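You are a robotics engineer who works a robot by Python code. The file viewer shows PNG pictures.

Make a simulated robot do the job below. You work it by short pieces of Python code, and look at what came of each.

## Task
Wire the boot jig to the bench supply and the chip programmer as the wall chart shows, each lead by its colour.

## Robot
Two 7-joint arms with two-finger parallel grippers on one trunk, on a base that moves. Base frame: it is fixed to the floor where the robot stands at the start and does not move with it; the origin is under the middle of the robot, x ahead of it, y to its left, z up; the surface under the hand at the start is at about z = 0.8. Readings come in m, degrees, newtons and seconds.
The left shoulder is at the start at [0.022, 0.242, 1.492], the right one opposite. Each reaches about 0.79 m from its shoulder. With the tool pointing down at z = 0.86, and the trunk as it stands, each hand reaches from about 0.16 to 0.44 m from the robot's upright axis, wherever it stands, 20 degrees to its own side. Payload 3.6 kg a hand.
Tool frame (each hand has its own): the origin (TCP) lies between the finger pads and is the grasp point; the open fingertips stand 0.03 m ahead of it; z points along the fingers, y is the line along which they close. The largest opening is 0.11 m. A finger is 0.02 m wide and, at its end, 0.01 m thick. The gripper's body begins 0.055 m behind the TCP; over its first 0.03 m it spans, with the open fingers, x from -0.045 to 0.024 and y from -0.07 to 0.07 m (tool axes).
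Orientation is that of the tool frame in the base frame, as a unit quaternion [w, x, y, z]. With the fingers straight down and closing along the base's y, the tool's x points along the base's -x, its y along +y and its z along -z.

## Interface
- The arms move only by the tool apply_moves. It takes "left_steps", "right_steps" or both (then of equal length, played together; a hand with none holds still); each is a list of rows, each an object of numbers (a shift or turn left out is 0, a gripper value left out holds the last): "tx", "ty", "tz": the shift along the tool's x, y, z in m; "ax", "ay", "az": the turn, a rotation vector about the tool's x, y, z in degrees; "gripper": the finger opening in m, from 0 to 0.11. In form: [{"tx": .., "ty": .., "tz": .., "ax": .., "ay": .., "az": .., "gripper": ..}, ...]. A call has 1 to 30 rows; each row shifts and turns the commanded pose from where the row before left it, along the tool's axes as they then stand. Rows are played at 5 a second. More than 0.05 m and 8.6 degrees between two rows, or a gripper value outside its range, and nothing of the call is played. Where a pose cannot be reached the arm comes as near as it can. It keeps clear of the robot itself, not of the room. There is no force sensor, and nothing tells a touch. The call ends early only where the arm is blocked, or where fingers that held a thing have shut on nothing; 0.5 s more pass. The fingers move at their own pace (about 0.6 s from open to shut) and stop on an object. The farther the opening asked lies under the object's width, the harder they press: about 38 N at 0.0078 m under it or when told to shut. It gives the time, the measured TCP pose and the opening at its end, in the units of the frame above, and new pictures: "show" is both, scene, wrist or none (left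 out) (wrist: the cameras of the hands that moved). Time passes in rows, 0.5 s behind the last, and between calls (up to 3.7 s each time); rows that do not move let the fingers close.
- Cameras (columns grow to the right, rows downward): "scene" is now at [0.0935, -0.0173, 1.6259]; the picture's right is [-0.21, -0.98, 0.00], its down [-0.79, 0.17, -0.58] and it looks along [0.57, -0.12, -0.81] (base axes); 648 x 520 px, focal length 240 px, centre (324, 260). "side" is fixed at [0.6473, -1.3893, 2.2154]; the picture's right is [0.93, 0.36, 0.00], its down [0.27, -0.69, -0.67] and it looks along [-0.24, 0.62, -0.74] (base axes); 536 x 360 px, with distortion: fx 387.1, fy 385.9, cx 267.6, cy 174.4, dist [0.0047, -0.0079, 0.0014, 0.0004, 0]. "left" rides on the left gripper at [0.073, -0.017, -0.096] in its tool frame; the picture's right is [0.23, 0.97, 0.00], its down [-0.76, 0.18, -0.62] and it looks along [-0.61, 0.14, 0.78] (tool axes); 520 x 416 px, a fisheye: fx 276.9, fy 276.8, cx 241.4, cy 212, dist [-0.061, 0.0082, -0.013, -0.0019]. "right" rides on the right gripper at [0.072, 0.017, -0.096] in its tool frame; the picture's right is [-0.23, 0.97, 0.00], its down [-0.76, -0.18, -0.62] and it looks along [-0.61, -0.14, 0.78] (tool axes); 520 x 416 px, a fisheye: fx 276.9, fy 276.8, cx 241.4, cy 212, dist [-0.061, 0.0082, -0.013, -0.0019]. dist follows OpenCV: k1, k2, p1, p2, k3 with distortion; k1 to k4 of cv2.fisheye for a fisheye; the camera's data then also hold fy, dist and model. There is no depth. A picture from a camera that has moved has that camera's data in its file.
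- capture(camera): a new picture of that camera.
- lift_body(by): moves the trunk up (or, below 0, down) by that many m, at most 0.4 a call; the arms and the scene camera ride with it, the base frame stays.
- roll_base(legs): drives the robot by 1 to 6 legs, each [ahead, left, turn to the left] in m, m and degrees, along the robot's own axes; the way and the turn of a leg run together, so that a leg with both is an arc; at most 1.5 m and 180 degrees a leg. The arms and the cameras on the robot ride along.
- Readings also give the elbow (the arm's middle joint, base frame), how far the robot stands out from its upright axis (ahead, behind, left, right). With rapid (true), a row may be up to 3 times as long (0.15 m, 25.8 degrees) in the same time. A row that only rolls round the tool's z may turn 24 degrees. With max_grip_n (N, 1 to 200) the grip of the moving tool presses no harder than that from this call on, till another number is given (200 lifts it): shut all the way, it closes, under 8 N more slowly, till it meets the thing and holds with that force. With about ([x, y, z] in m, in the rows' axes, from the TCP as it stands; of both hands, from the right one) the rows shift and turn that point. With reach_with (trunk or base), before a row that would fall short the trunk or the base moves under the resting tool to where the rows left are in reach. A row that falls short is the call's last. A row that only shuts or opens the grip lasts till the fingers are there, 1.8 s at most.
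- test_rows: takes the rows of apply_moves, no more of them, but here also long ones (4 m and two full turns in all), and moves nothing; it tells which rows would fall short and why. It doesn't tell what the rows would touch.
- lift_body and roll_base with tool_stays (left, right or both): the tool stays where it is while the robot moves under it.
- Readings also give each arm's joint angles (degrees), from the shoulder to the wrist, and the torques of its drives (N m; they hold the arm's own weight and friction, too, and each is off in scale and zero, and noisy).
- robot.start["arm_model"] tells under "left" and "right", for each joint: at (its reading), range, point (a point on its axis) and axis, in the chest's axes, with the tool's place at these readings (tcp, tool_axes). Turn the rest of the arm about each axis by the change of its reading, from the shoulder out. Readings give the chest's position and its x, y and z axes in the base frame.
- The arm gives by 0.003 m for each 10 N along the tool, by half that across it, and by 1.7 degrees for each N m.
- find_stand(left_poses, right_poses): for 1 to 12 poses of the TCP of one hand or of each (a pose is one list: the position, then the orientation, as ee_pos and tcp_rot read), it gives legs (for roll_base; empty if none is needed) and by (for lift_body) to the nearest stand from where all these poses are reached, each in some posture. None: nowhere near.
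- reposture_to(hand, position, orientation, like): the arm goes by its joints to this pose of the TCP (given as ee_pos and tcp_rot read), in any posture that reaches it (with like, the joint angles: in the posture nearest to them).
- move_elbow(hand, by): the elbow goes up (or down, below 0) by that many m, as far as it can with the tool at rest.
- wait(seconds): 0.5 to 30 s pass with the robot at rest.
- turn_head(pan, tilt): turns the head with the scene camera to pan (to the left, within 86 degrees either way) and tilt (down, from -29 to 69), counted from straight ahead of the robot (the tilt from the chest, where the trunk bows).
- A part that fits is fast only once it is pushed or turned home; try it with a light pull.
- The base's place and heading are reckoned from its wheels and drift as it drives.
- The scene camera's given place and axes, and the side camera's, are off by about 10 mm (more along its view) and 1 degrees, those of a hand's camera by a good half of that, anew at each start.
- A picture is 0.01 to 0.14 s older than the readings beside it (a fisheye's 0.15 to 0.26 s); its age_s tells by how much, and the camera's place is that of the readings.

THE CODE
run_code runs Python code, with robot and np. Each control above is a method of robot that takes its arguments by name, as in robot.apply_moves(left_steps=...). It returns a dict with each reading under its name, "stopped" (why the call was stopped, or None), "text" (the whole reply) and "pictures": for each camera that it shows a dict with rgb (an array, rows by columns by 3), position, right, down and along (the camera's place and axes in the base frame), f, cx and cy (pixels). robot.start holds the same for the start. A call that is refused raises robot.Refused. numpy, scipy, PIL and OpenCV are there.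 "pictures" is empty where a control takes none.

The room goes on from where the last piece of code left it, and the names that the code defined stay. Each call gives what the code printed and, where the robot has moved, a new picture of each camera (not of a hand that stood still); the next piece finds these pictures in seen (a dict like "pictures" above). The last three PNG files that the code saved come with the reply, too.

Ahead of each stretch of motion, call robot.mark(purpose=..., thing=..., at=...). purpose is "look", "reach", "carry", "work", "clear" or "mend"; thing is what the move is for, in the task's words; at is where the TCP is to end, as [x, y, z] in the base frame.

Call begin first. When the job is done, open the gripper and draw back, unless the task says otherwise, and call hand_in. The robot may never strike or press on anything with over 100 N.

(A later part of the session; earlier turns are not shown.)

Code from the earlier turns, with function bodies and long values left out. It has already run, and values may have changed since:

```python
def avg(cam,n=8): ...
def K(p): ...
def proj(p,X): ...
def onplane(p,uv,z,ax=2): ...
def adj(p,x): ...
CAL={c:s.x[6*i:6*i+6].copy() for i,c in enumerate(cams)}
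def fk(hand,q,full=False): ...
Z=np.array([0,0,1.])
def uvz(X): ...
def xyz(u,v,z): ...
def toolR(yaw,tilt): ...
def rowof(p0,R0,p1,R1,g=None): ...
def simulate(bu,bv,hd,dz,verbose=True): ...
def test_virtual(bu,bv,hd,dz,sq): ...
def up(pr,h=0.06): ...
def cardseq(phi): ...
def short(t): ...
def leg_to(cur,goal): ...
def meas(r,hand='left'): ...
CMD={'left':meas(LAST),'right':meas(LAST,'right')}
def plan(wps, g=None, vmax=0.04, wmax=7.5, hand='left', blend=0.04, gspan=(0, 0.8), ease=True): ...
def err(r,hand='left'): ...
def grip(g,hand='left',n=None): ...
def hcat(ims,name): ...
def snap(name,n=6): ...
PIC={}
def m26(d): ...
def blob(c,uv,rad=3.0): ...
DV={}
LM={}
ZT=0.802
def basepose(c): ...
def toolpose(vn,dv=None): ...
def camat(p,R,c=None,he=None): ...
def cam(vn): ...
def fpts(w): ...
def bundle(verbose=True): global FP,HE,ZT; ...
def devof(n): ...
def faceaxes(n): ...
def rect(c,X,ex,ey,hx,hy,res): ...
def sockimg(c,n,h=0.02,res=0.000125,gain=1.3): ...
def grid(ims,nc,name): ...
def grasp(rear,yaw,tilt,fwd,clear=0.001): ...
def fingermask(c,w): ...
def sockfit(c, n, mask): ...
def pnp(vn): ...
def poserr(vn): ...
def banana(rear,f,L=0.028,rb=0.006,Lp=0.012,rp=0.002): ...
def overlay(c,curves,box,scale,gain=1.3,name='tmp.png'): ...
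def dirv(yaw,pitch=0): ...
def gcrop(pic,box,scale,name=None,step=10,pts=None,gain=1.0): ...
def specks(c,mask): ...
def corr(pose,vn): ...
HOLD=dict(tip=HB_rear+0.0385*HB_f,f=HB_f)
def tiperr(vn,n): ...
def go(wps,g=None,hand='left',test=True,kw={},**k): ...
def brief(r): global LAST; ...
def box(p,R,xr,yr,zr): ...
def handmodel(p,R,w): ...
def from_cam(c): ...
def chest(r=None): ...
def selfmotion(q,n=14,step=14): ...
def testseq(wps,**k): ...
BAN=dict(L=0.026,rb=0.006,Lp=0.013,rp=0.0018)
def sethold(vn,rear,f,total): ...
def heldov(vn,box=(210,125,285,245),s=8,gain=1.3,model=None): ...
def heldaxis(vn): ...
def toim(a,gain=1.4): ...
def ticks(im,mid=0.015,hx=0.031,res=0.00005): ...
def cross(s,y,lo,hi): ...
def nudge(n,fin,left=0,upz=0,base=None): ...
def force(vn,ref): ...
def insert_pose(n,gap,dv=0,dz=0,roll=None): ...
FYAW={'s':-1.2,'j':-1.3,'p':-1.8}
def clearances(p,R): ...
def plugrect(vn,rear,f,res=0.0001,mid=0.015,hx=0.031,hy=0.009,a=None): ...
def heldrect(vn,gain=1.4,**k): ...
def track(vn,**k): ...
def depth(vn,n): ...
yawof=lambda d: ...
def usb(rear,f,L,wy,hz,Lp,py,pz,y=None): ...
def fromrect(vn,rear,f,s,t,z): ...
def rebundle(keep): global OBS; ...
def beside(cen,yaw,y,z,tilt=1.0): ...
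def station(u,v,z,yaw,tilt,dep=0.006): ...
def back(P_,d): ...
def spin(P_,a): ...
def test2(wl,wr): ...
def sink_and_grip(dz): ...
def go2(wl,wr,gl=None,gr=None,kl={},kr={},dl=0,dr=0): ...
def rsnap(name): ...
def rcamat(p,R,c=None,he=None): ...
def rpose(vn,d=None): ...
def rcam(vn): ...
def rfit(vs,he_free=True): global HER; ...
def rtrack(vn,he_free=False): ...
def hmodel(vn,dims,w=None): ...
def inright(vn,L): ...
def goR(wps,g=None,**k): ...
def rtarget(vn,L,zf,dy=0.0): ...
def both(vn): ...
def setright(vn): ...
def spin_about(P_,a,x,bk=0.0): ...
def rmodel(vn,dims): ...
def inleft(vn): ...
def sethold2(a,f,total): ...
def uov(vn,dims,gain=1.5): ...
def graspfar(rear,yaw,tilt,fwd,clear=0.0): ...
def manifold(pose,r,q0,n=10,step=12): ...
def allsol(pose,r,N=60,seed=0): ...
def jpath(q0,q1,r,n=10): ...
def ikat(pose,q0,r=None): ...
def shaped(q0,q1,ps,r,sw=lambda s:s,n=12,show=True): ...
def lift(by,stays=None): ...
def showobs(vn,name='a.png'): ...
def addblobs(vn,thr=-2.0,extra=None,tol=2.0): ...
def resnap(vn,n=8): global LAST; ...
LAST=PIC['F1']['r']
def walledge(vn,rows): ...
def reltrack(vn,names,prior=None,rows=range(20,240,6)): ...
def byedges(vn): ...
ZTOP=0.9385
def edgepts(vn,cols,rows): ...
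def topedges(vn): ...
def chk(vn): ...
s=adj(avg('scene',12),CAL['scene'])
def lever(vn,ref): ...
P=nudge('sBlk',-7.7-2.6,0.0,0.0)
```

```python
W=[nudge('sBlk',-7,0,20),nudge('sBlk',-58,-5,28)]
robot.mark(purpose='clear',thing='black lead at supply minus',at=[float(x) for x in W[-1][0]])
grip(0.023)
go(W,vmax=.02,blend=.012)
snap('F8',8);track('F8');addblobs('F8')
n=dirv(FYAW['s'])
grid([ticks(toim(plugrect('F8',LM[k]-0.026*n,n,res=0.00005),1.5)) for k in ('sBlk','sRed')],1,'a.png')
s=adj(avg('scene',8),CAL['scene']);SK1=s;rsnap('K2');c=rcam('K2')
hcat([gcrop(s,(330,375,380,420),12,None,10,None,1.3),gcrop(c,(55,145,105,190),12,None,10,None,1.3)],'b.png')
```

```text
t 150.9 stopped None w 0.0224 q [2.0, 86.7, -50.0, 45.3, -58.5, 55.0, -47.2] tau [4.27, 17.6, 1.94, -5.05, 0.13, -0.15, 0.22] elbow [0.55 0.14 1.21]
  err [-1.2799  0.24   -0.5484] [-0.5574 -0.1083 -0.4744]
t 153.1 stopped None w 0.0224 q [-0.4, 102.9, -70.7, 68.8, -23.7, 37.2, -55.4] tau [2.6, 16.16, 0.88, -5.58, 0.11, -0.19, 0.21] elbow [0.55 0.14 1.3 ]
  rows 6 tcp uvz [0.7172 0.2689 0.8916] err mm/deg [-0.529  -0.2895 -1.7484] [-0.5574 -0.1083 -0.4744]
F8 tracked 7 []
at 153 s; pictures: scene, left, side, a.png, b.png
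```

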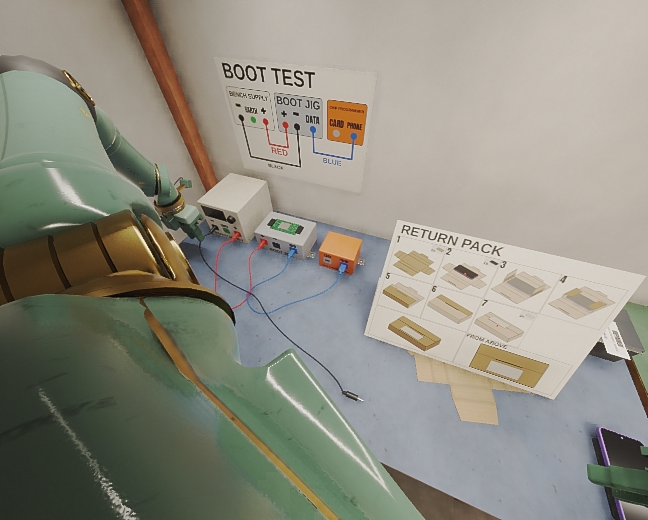

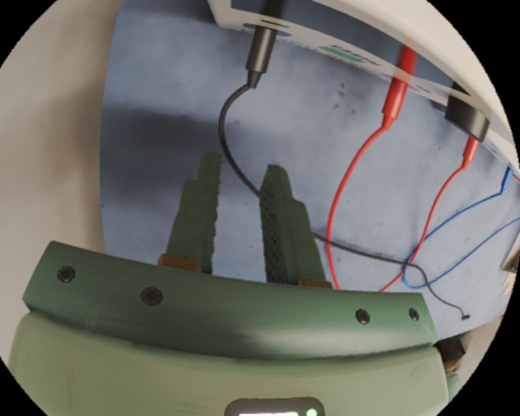

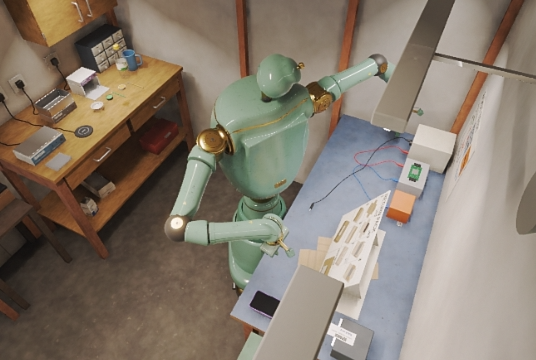

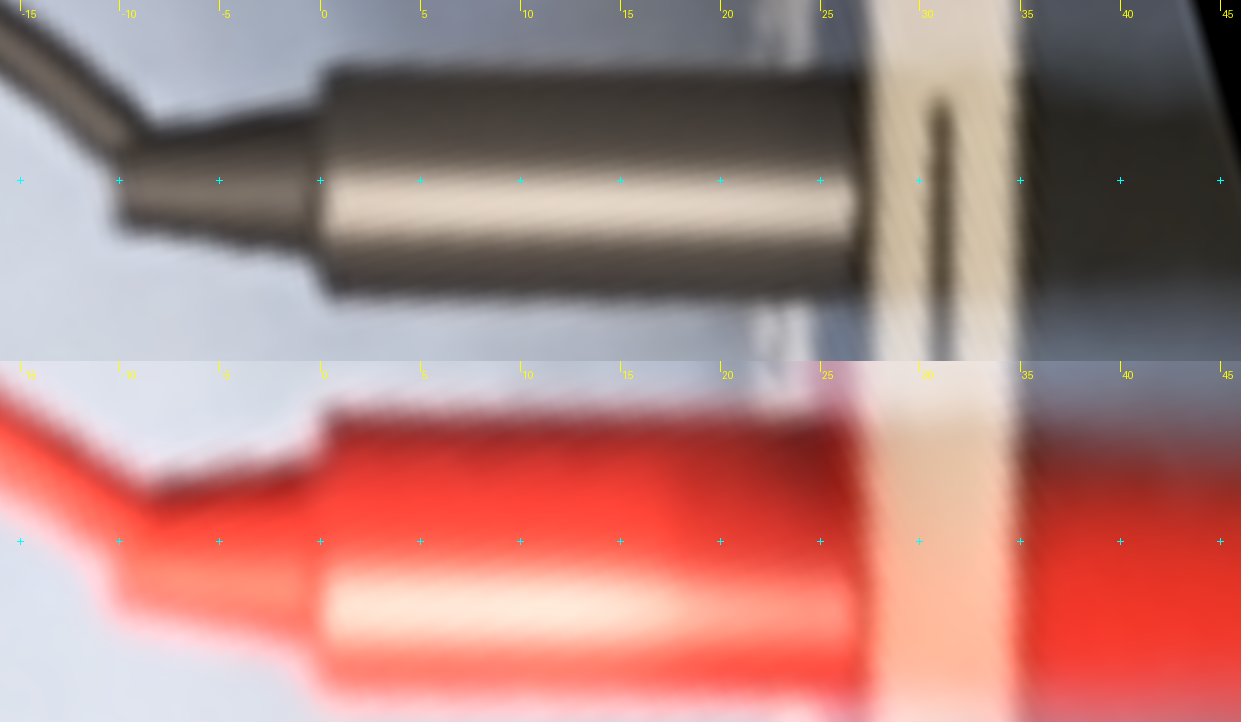

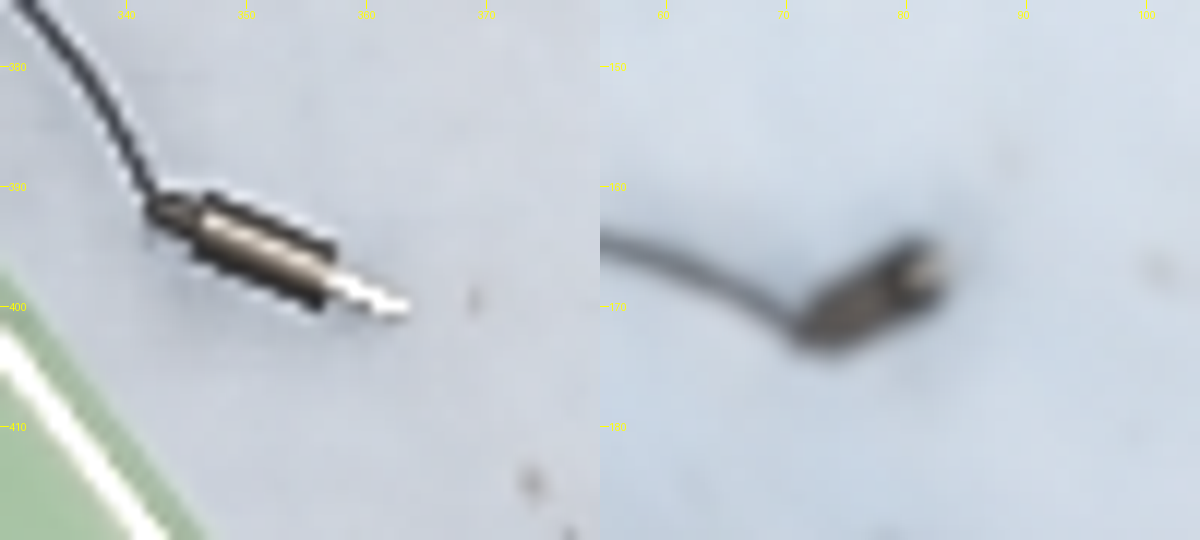

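```python
X=onplane(SK1,np.array([[341.8,391.6],[346,393.3],[357,397.7],[363.5,400.3]]),ZT+0.006);print(uvz(X),yawof(X[3]-X[0]))
X2=onplane(rcam('K2'),np.array([[71,173],[81,166.8]]),ZT+0.006);print(uvz(X2),yawof(X2[1]-X2[0]))
yM=yawof(X[3]-X[0]);rearM=(X[1]+X[2])/2-0.013*dirv(yM)
gM=grasp(rearM,yM,3,0.012,0.0)
H0=dict(HOLD)
p,R=gM;ff=R.T@dirv(yM);HOLD.clear();HOLD.update(tip=R.T@(rearM-p)+0.039*ff,f=ff,total=0.039)
for nm,r in (('low',LAST),('high',PIC['E1']['r'])):
    for pose in (gM,insert_pose('jBlk',0.04),insert_pose('jBlk',-0.02)):
        q,e,_=ikat(pose,[20,60,-60,100,80,-80,50],r);print(nm,np.round(q),round(e,4))
print(uvz(insert_pose('jBlk',-0.0135)[0]))
clearances(*insert_pose('jBlk',-0.0135))
```

```text
[[ 0.4742 -0.2878  0.8054]
 [ 0.4742 -0.2973  0.8054]
 [ 0.4742 -0.322   0.8054]
 [ 0.4742 -0.3363  0.8054]] -90.01205860010357
[[ 0.4756 -0.2803  0.8054]
 [ 0.4761 -0.3195  0.8054]] -89.28007625518298
low [  27.   38.  -75.  129.   67. -115.   57.] 0.0001
low [ 11.  96. -53. 103.  94. -47.  56.] 0.0
low [ 18.  86. -48.  90. 101. -62.  49.] 0.0
high [  22.   36.  -75.  117.   57. -101.   46.] 0.0001
high [  9.  84. -52.  93.  89. -49.  54.] 0.0
high [ 18.  76. -49.  78.  96. -61.  45.] 0.0
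[0.7798 0.0362 0.8639]
bodyL [  6. -81.  81.]; bodyR [   5. -211.   81.]; boxL [  27. -126.   82.]; boxR [  26. -166.   82.]; fingL [  -4. -120.   45.];
at 153 s; pictures: none, as the robot has not moved
```

```python
robot.mark(purpose='reach',thing='black lead, second plug',at=[float(x) for x in gM[0]])
lift(0.056)
Pend=up(gM,0.022)
qa=np.array(LAST['left_joint angles']);qb=ikat(up(gM,0.05),[22,36,-75,120,60,-105,50])[0]
ps=[CMD['left'][0],xyz(0.65,0.05,0.925),xyz(0.555,-0.17,0.90),up(gM,0.05)[0]]
SP=shaped(qa,qb,ps,LAST)
WC=SP[1:-1]+[up(gM,0.05),Pend]
rows,path=plan(WC,0.025,vmax=.036,blend=.02);print(len(rows))
for az in (0,-60,60):print(az,robot.test_rows(left_steps=rows+[{'az':az}])['text'][:260])
print(robot.test_rows(left_steps=rows+[rowof(*Pend,*up(gM,-0.005))])['text'][:260])
```

```text
t 154.4 stopped None w 0.0224 q [-1.3, 101.7, -68.5, 67.9, -30.0, 38.1, -50.6] tau [3.41, 17.07, 0.62, -5.24, 0.28, -0.21, 0.18] elbow [0.54 0.15 1.35]
left moved [ 1.8 -1.6 55.5]
  err [ 1.3185 -1.9377 -2.2484] [-0.5574 -0.1083 -0.4744]
right moved [-0.2 -0.8 54.7]
  err [-0.0418 -0.024  -2.1   ] [-0.0351  0.0029  0.0423]
[0.2079, -0.3285, 1.313]
[ -1. 102. -69.  68. -30.  38. -51.] tcp [0.718 0.269 0.949] z [ 0.11 -0.01 -0.99] plugyaw 178 elb [0.54 0.15 1.35]
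[ -0. 107. -71.  83. -22.  26. -42.] tcp [0.704 0.218 0.944] z [ 0.16 -0.06 -0.99] plugyaw -174 elb [0.54 0.15 1.37]
[  1. 109. -72.  96. -14.  13. -33.] tcp [0.69  0.168 0.938] z [ 0.21 -0.09 -0.97] plugyaw -165 elb [0.53 0.15 1.39]
[  3. 109. -72. 107.  -6.   0. -24.] tcp [0.674 0.118 0.933] z [ 0.26 -0.12 -0.96] plugyaw -154 elb [0.53 0.15 1.39]
[  5. 108. -72. 116.   2. -12. -16.] tcp [0.657 0.069 0.927] z [ 0.29 -0.13 -0.95] plugyaw -142 elb [0.53 0.15 1.38]
[  7. 105. -72. 124.  10. -25.  -7.] tcp [0.639 0.02  0.922] z [ 0.31 -0.14 -0.94] plugyaw -131 elb [0.53 0.15 1.36]
[  9.  99. -71. 130.  19. -37.   2.] tcp [ 0.619 -0.029  0.916] z [ 0.3  -0.15 -0.94] plugyaw -121 elb [0.53 0.16 1.34]
[ 12.  92. -71. 134.  27. -50.  11.] tcp [ 0.599 -0.078  0.911] z [ 0.28 -0.16 -0.95] plugyaw -112 elb [0.54 0.16 1.3 ]
[ 15.  83. -71. 137.  35. -62.  19.] tcp [ 0.577 -0.125  0.906] z [ 0.23 -0.17 -0.96] plugyaw -105 elb [0.55 0.14 1.25]
[ 18.  73. -71. 137.  43. -75.  28.] tcp [ 0.554 -0.172  0.9  ] z [ 0.18 -0.17 -0.97] plugyaw -99 elb [0.55 0.12 1.2 ]
[ 21.  62. -71. 136.  51. -88.  37.] tcp [ 0.529 -0.218  0.893] z [ 0.11 -0.15 -0.98] plugyaw -94 elb [0.56 0.09 1.15]
[  23.   50.  -72.  132.   59. -100.   46.] tcp [ 0.502 -0.263  0.887] z [ 0.05 -0.12 -0.99] plugyaw -91 elb [0.56 0.04 1.11]
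[  25.   37.  -73.  127.   67. -113.   54.] tcp [ 0.474 -0.307  0.88 ] z [-0.   -0.05 -1.  ] plugyaw -90 elb [ 0.55 -0.02  1.07]
21
0 every row is in reach
-60 every row is in reach
60 every row is in reach
every row is in reach
at 154 s; pictures: scene, right, left, side
```

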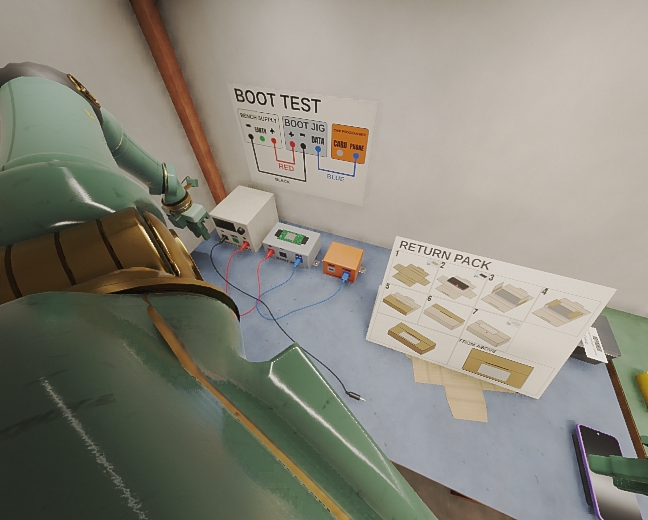

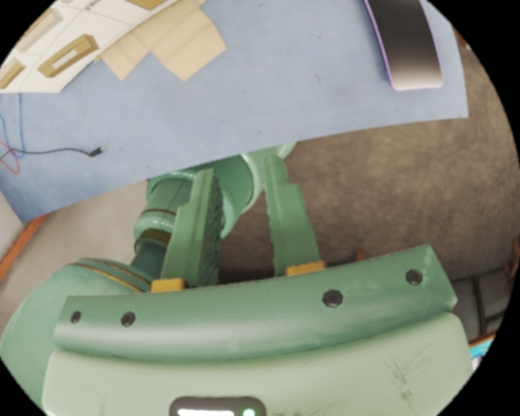

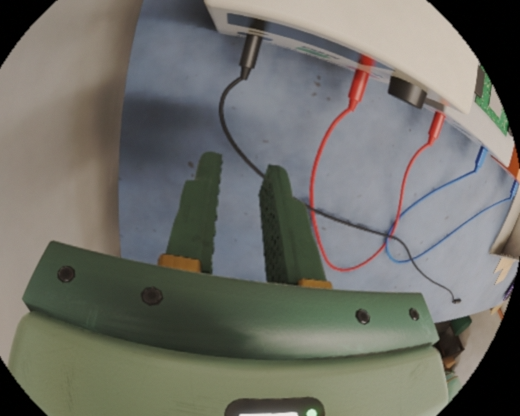

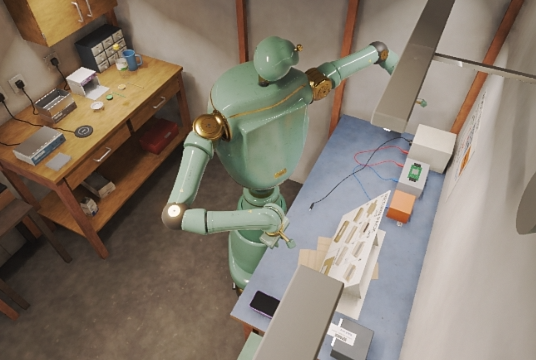

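```python
go(WC,g=0.026,vmax=.036,blend=.02,gspan=(0.5,0.55))
snap('M1');track('M1')
c=cam('M1');uv=proj(c,rearM+0.015*dirv(yM))[0]
b=(int(uv[0]-45),int(uv[1]-55),int(uv[0]+45),int(uv[1]+55))
hcat([overlay(c,banana(rearM,dirv(yM),**BAN),b,7,1.4),gcrop(c,b,7,None,10,None,1.4)],'a.png')
ticks(toim(plugrect('M1',rearM,dirv(yM),res=0.00005),1.5)).save('b.png');print(poserr('M1'))
```

```text
t 159.1 stopped None w 0.0254 q [21.1, 36.7, -72.2, 122.2, 60.9, -107.2, 48.7] tau [6.39, 1.62, 2.4, 4.43, 0.09, -0.03, 0.14] elbow [ 0.53 -0.01  1.06]
  rows 21 tcp uvz [ 0.4733 -0.3073  0.8539] err mm/deg [-0.9214 -0.1976  1.9706] [-0.3145 -0.2239 -0.026 ]
M1 tracked 2 []
(array([-0.002 , -0.0004,  0.0021]), array([-0.0061, -0.0013, -0.0006]))
at 159 s; pictures: scene, left, side, a.png, b.png
```

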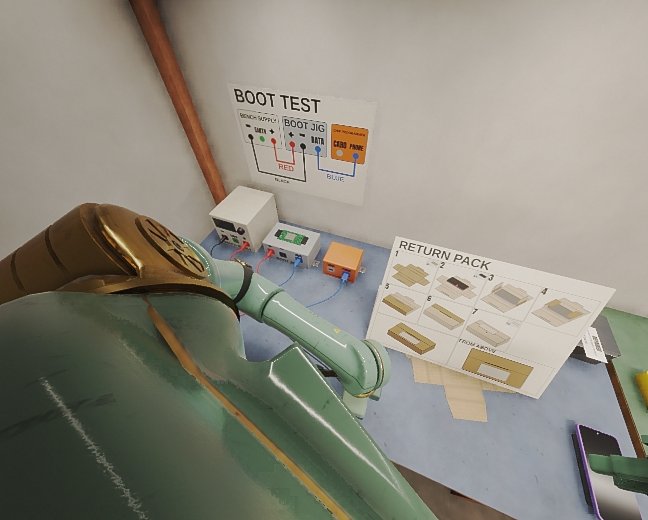

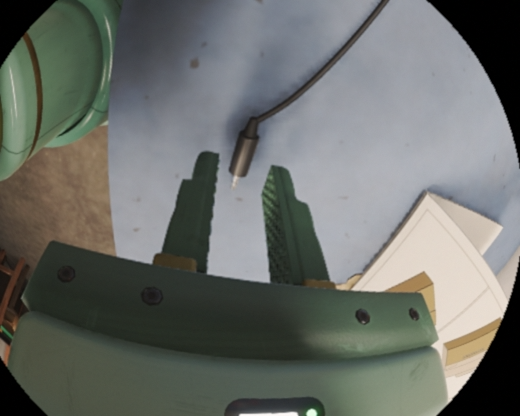

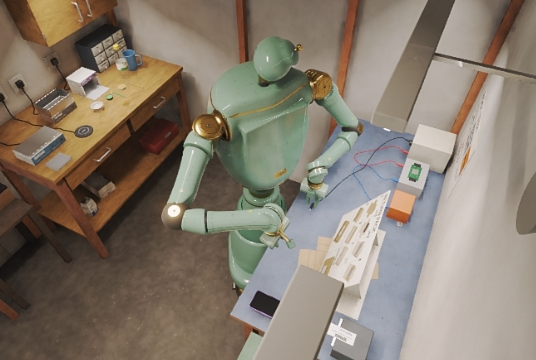

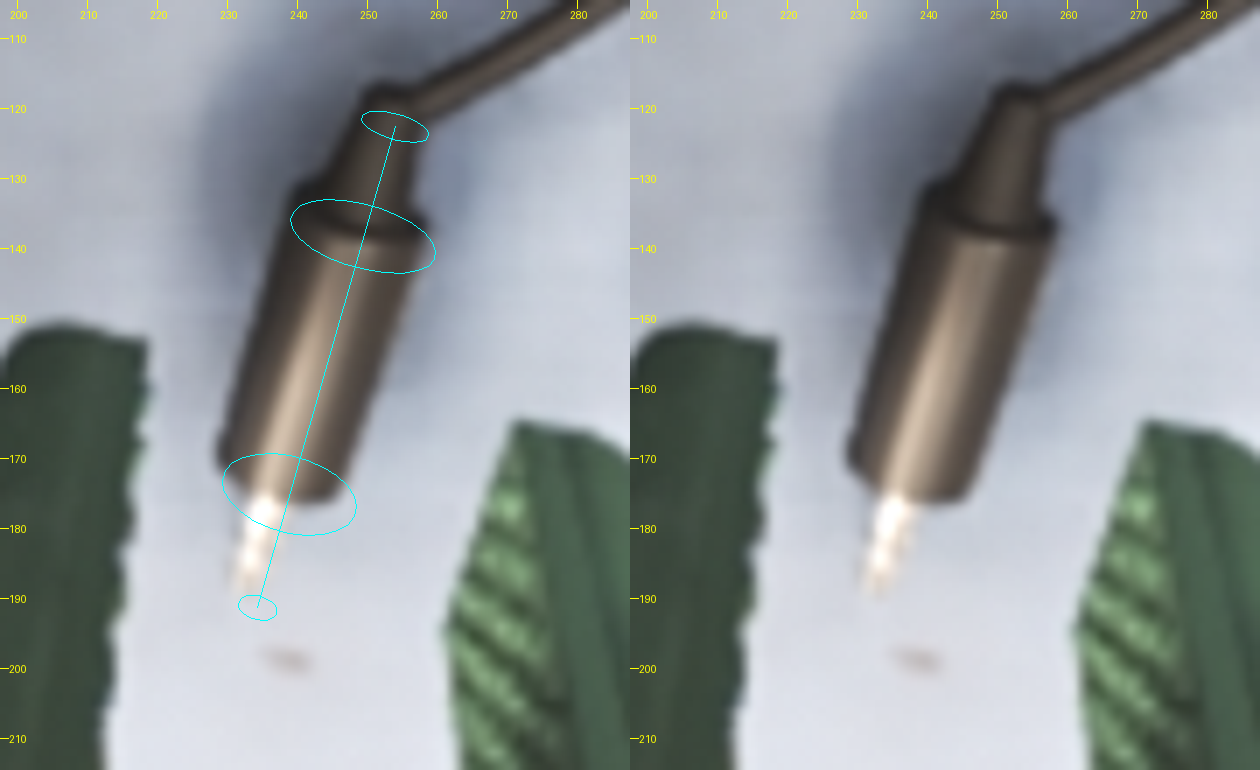

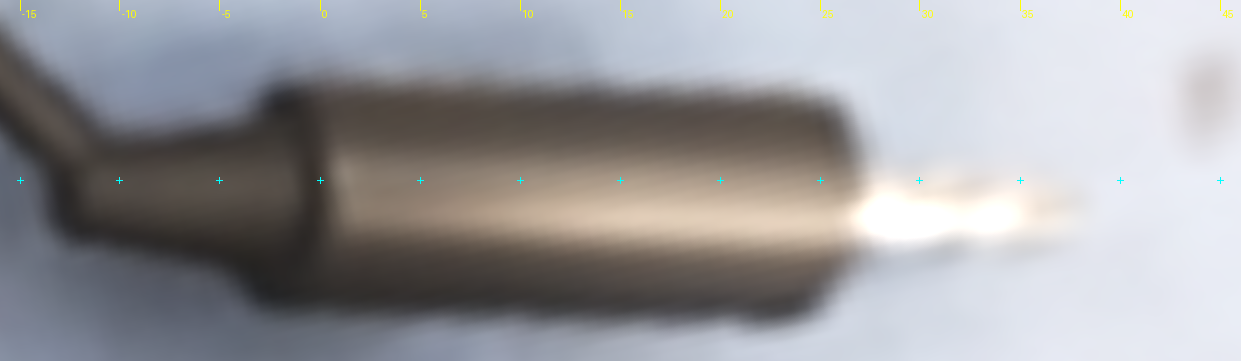

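```python
aM=np.cross(Z,dirv(yM));rearM=rearM-0.0007*aM-0.0022*dirv(yM);yM-=1.3
gM=grasp(rearM,yM,3,0.0115,0.0)
P=up(corr(gM,'M1'),-0.0004)
robot.mark(purpose='reach',thing='black lead, second plug',at=[float(x) for x in gM[0]])
go([P],vmax=.012)
snap('atM');track('atM')
p,R=toolpose('atM');print('tip height mm',(p+0.03*R[:,2]-ZT)[2]*1e3,'tip centre along plug',(p+0.03*R[:,2]-rearM)@dirv(yM)*1e3,'rear in tool',R.T@(rearM-p)*1e3)
force('atM','M1')
c=cam('atM');uv=proj(c,rearM+0.015*dirv(yM))[0]
b=(int(uv[0]-45),int(uv[1]-60),int(uv[0]+45),int(uv[1]+55))
hcat([overlay(c,banana(rearM,dirv(yM),**BAN),b,7,1.4),gcrop(c,b,7,None,10,None,1.4)],'a.png')
ticks(toim(plugrect('atM',rearM,dirv(yM),res=0.00005),1.5)).save('b.png')
```

```text
t 160.1 stopped None w 0.0254 q [20.1, 36.4, -73.1, 117.9, 57.0, -101.5, 43.7] tau [5.55, 1.66, 1.82, 3.72, 0.09, 0.0, 0.12] elbow [ 0.53 -0.01  1.06]
  rows 4 tcp uvz [ 0.4731 -0.305   0.8303] err mm/deg [-2.1182 -1.2118  2.8295] [-0.5866 -0.1112  0.0148]
atM nothing tracked
tip height mm 0.7733293165892441 tip centre along plug 12.791016527504597 rear in tool [12.4759 -0.0516 24.0602]
  push N (u,v,z) [-0.2 -0.3 -3.4] lag mm [-0.  -1.2  0.6]
at 160 s; pictures: scene, left, side, a.png, b.png
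```

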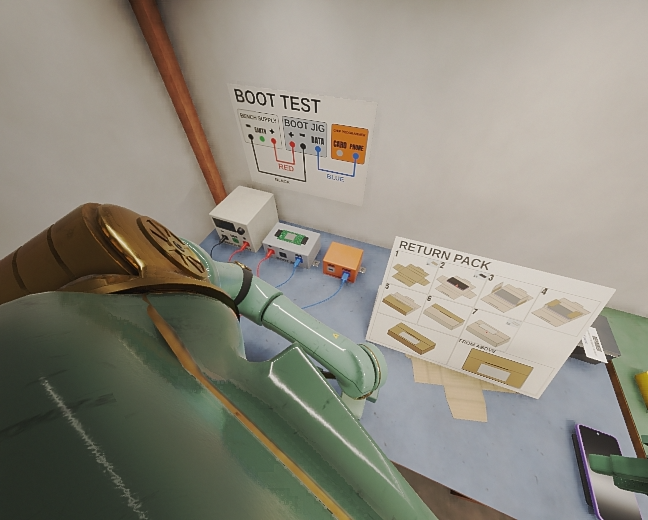

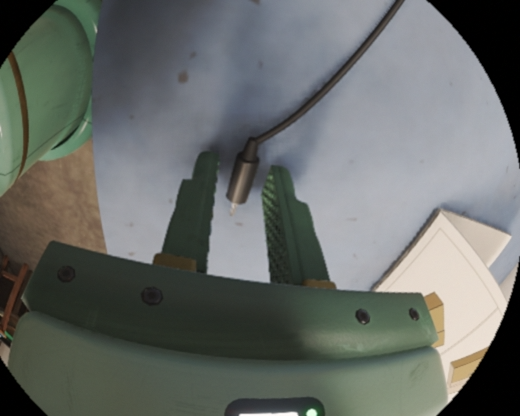

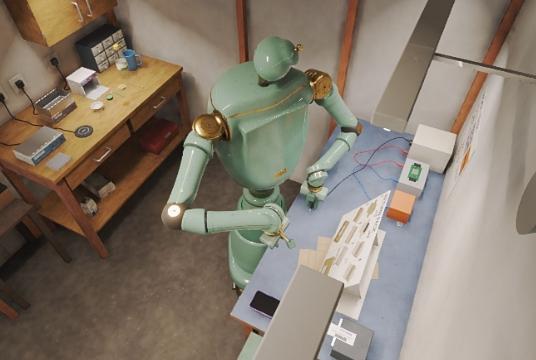

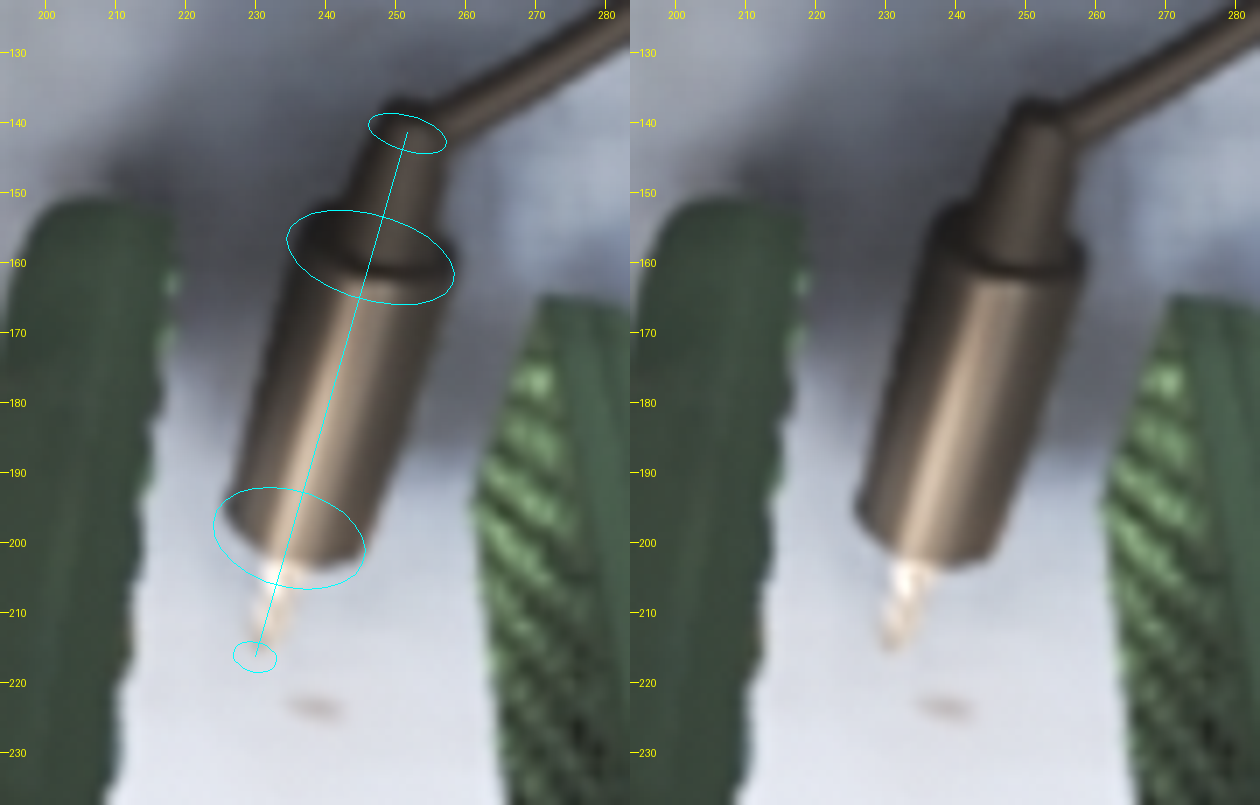

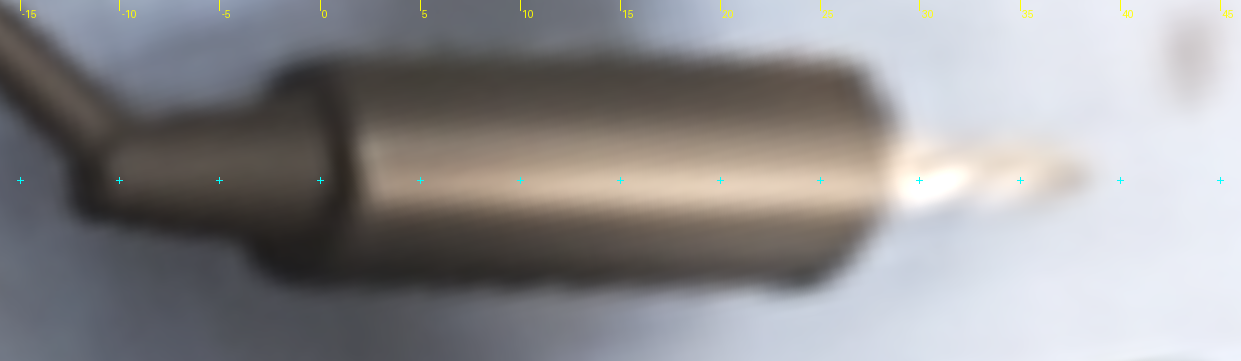

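```python
grip(0)
snap('gripM');track('gripM')
sethold('gripM',rearM-0.001*dirv(yM),dirv(yM),0.039);print(HOLD)
hcat([heldov('gripM'),gcrop(PIC['gripM'],(210,125,285,245),8,None,10,None,1.3),gcrop(PIC['gripB2'],(210,125,285,245),8,None,10,None,1.3)],'a.png')
heldrect('gripM').save('b.png')
IP=[insert_pose('jBlk',g) for g in (0.045,0.016,-0.022)]
WC=[up(CMD['left'],0.045),(xyz(0.60,-0.12,0.885),toolR(-45,3)),up(IP[0],0.003),IP[1]]
print(testseq(WC+IP[2:]))
```

```text
t 160.7 stopped None w 0.0107 q [20.2, 36.4, -73.1, 117.8, 57.1, -101.5, 43.6] tau [6.25, 1.01, 2.16, 3.69, -0.02, -0.16, 0.23] elbow [ 0.53 -0.01  1.06]
  err [-2.1267 -1.1122  2.8295] [-0.6701 -0.0328  0.0131]
gripM nothing tracked
in hand before centring [ 0.0135 -0.      0.0241] [-0.9984 -0.0001  0.0568]
{'tip': array([-0.0255,  0.    ,  0.0263]), 'f': array([-0.9984,  0.    ,  0.0568]), 'total': 0.039}
every row is in reach
at 161 s; pictures: scene, left, side, a.png, b.png
```

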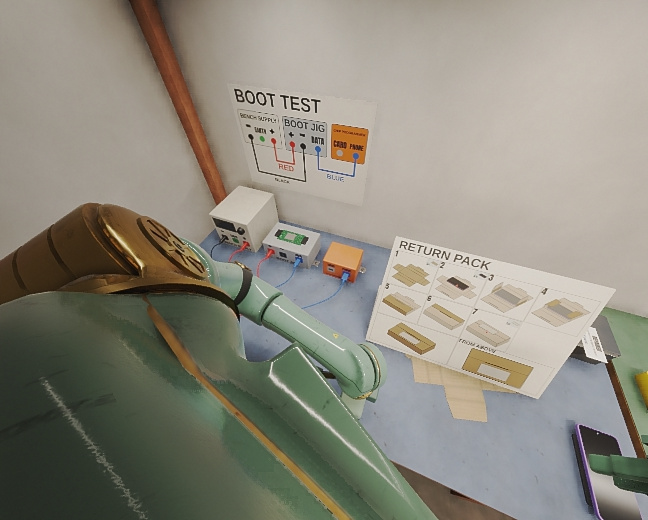

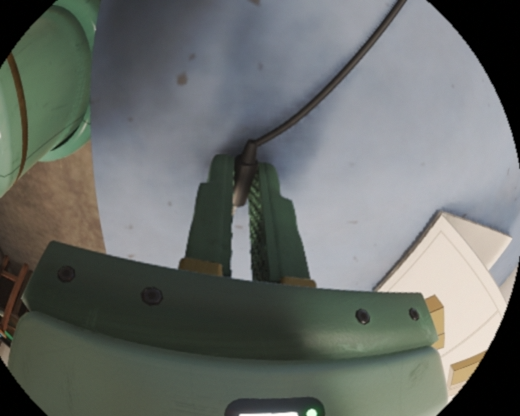

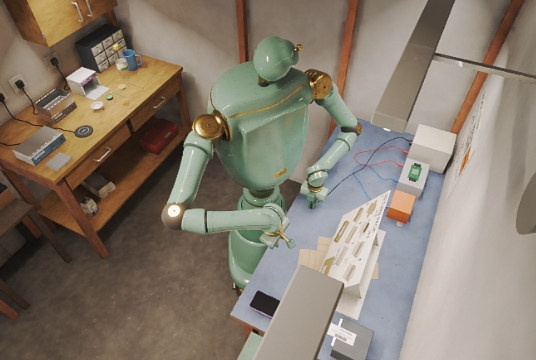

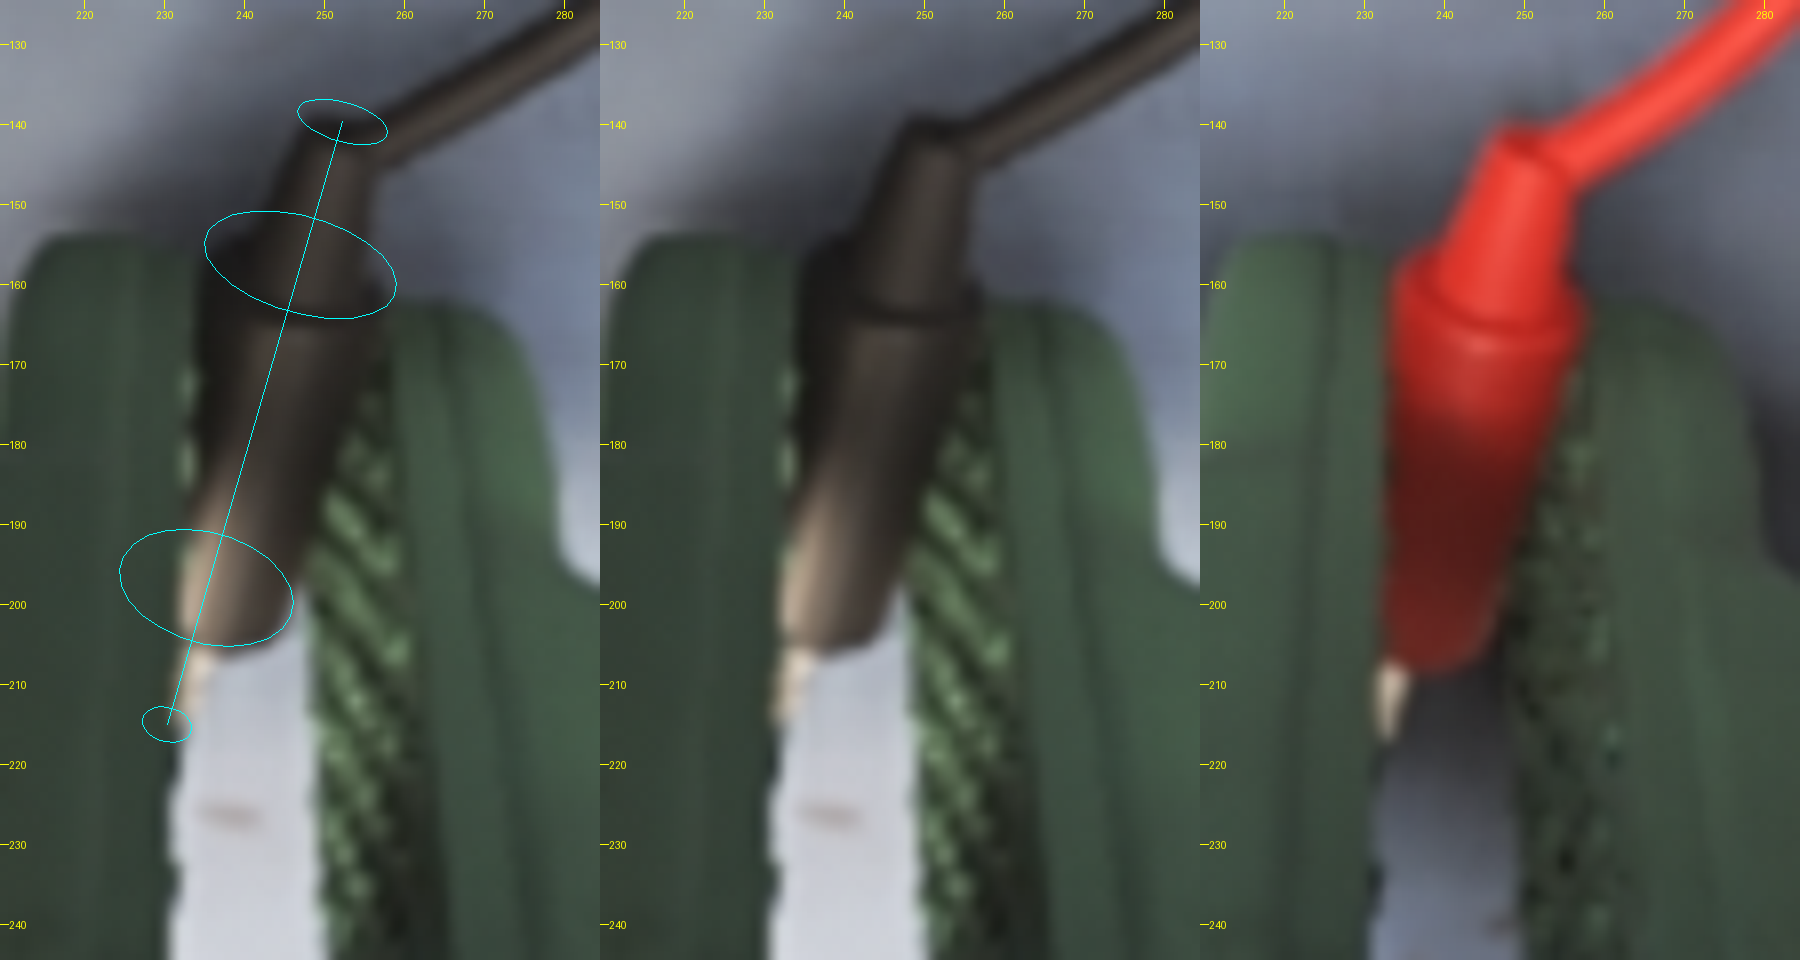

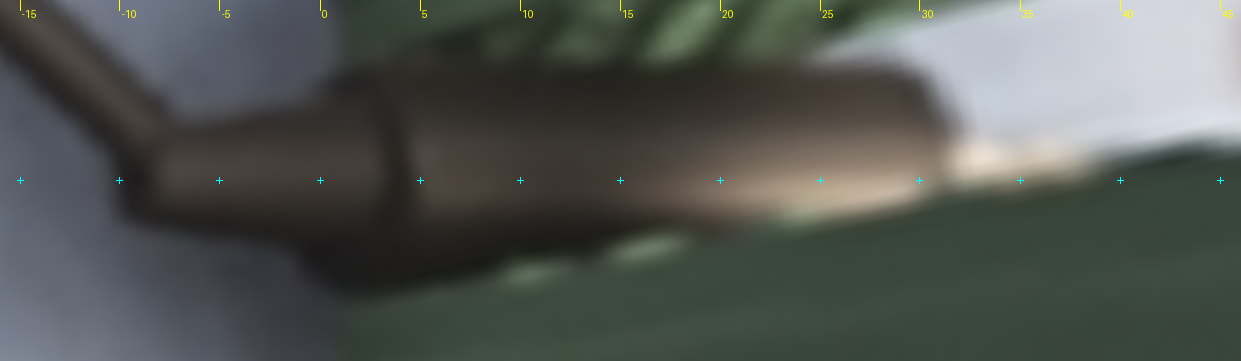

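```python
sethold('gripM',rearM+0.0002*dirv(yM),dirv(yM),0.039)
IP=[insert_pose('jBlk',g) for g in (0.045,0.016,-0.022)]
WC=[up(CMD['left'],0.045),(xyz(0.60,-0.12,0.885),toolR(-45,3)),up(IP[0],0.002),IP[1]]
robot.mark(purpose='carry',thing='black lead, second plug to jig minus',at=[float(x) for x in IP[1][0]])
go(WC,vmax=.03,blend=.025)
snap('G1');track('G1');tiperr('G1','jBlk')
c=cam('G1');c['name']='G1'
hcat([heldov('G1',box=(210,125,285,265),s=7),gcrop(c,(210,125,285,265),7,None,10,None,1.3)],'a.png')
hcat([sockimg(c,n) for n in ('jRed','jBlk','data')],'b.png')
```

```text
in hand before centring [ 0.0123 -0.      0.0241] [-0.9984 -0.0001  0.0568]
t 165.0 stopped None w 0.0107 q [11.2, 81.5, -49.5, 88.2, 92.4, -53.4, 50.0] tau [6.75, 12.6, 4.58, -1.59, 0.06, 0.0, 0.17] elbow [0.55 0.14 1.25]
  rows 19 tcp uvz [0.7489 0.0362 0.8651] err mm/deg [-1.7557 -0.6717  0.9081] [-0.3813 -0.0828 -0.4629]
G1 tracked 15 ['card', 'sBlk', 'sGrn', 'sRed']
G1 tip in -17.5 left -2.57 up 1.00 mm; yaw -0.35 pitch 0.07 roll -0.54
at 165 s; pictures: scene, left, side, a.png, b.png
```

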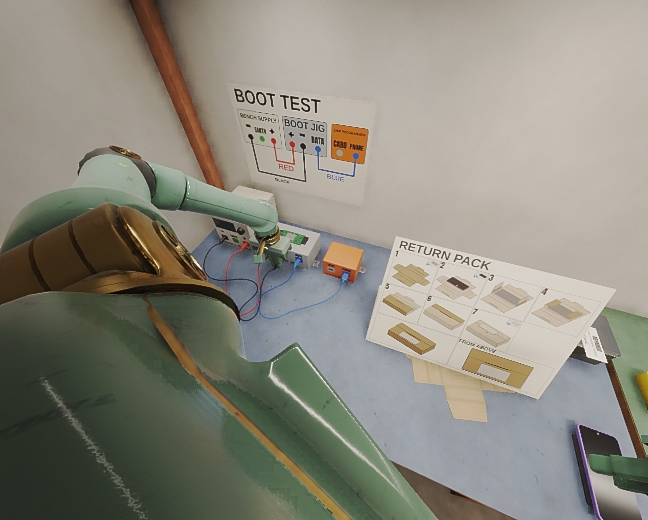

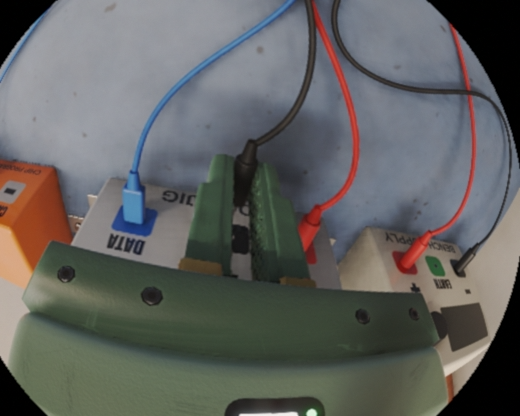

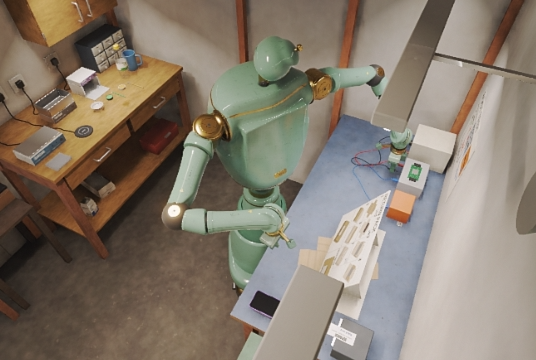

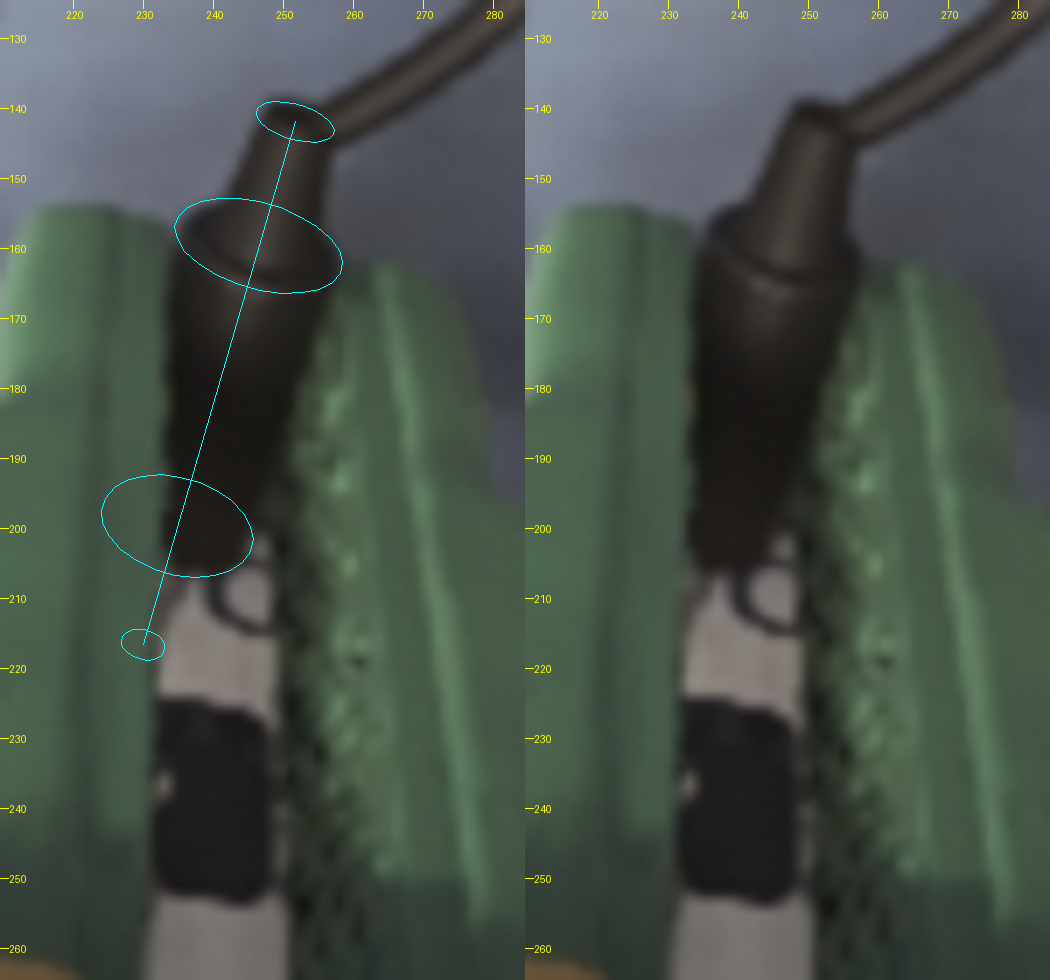

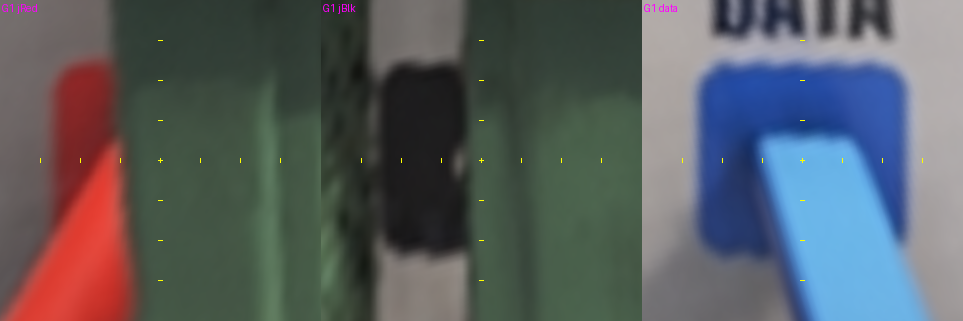

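```python
P=nudge('jBlk',13.5,2.05,-0.65)
robot.mark(purpose='carry',thing='black lead, second plug to jig minus',at=[float(x) for x in P[0]])
go([P],vmax=.010)
snap('G2');track('G2');tiperr('G2','jBlk')
c=cam('G2');c['name']='G2'
hcat([heldov('G2',box=(210,125,285,265),s=7),gcrop(c,(210,125,285,265),7,None,10,None,1.3)],'a.png')
hcat([sockimg(c,n) for n in ('jRed','jBlk','data')],'b.png')
```

```text
t 165.9 stopped None w 0.0107 q [13.0, 79.4, -48.5, 84.4, 94.2, -56.0, 47.4] tau [7.19, 12.83, 4.91, -1.22, 0.1, 0.0, 0.25] elbow [0.55 0.14 1.24]
  rows 3 tcp uvz [0.7632 0.0379 0.8633] err mm/deg [-0.994  -0.6867 -0.2419] [-0.3813 -0.0828 -0.4629]
G2 tracked 19 ['sBlk', 'sGrn', 'sRed']
G2 tip in -4.1 left -0.23 up 0.65 mm; yaw -0.38 pitch 0.09 roll -0.43
at 166 s; pictures: scene, left, side, a.png, b.png
```

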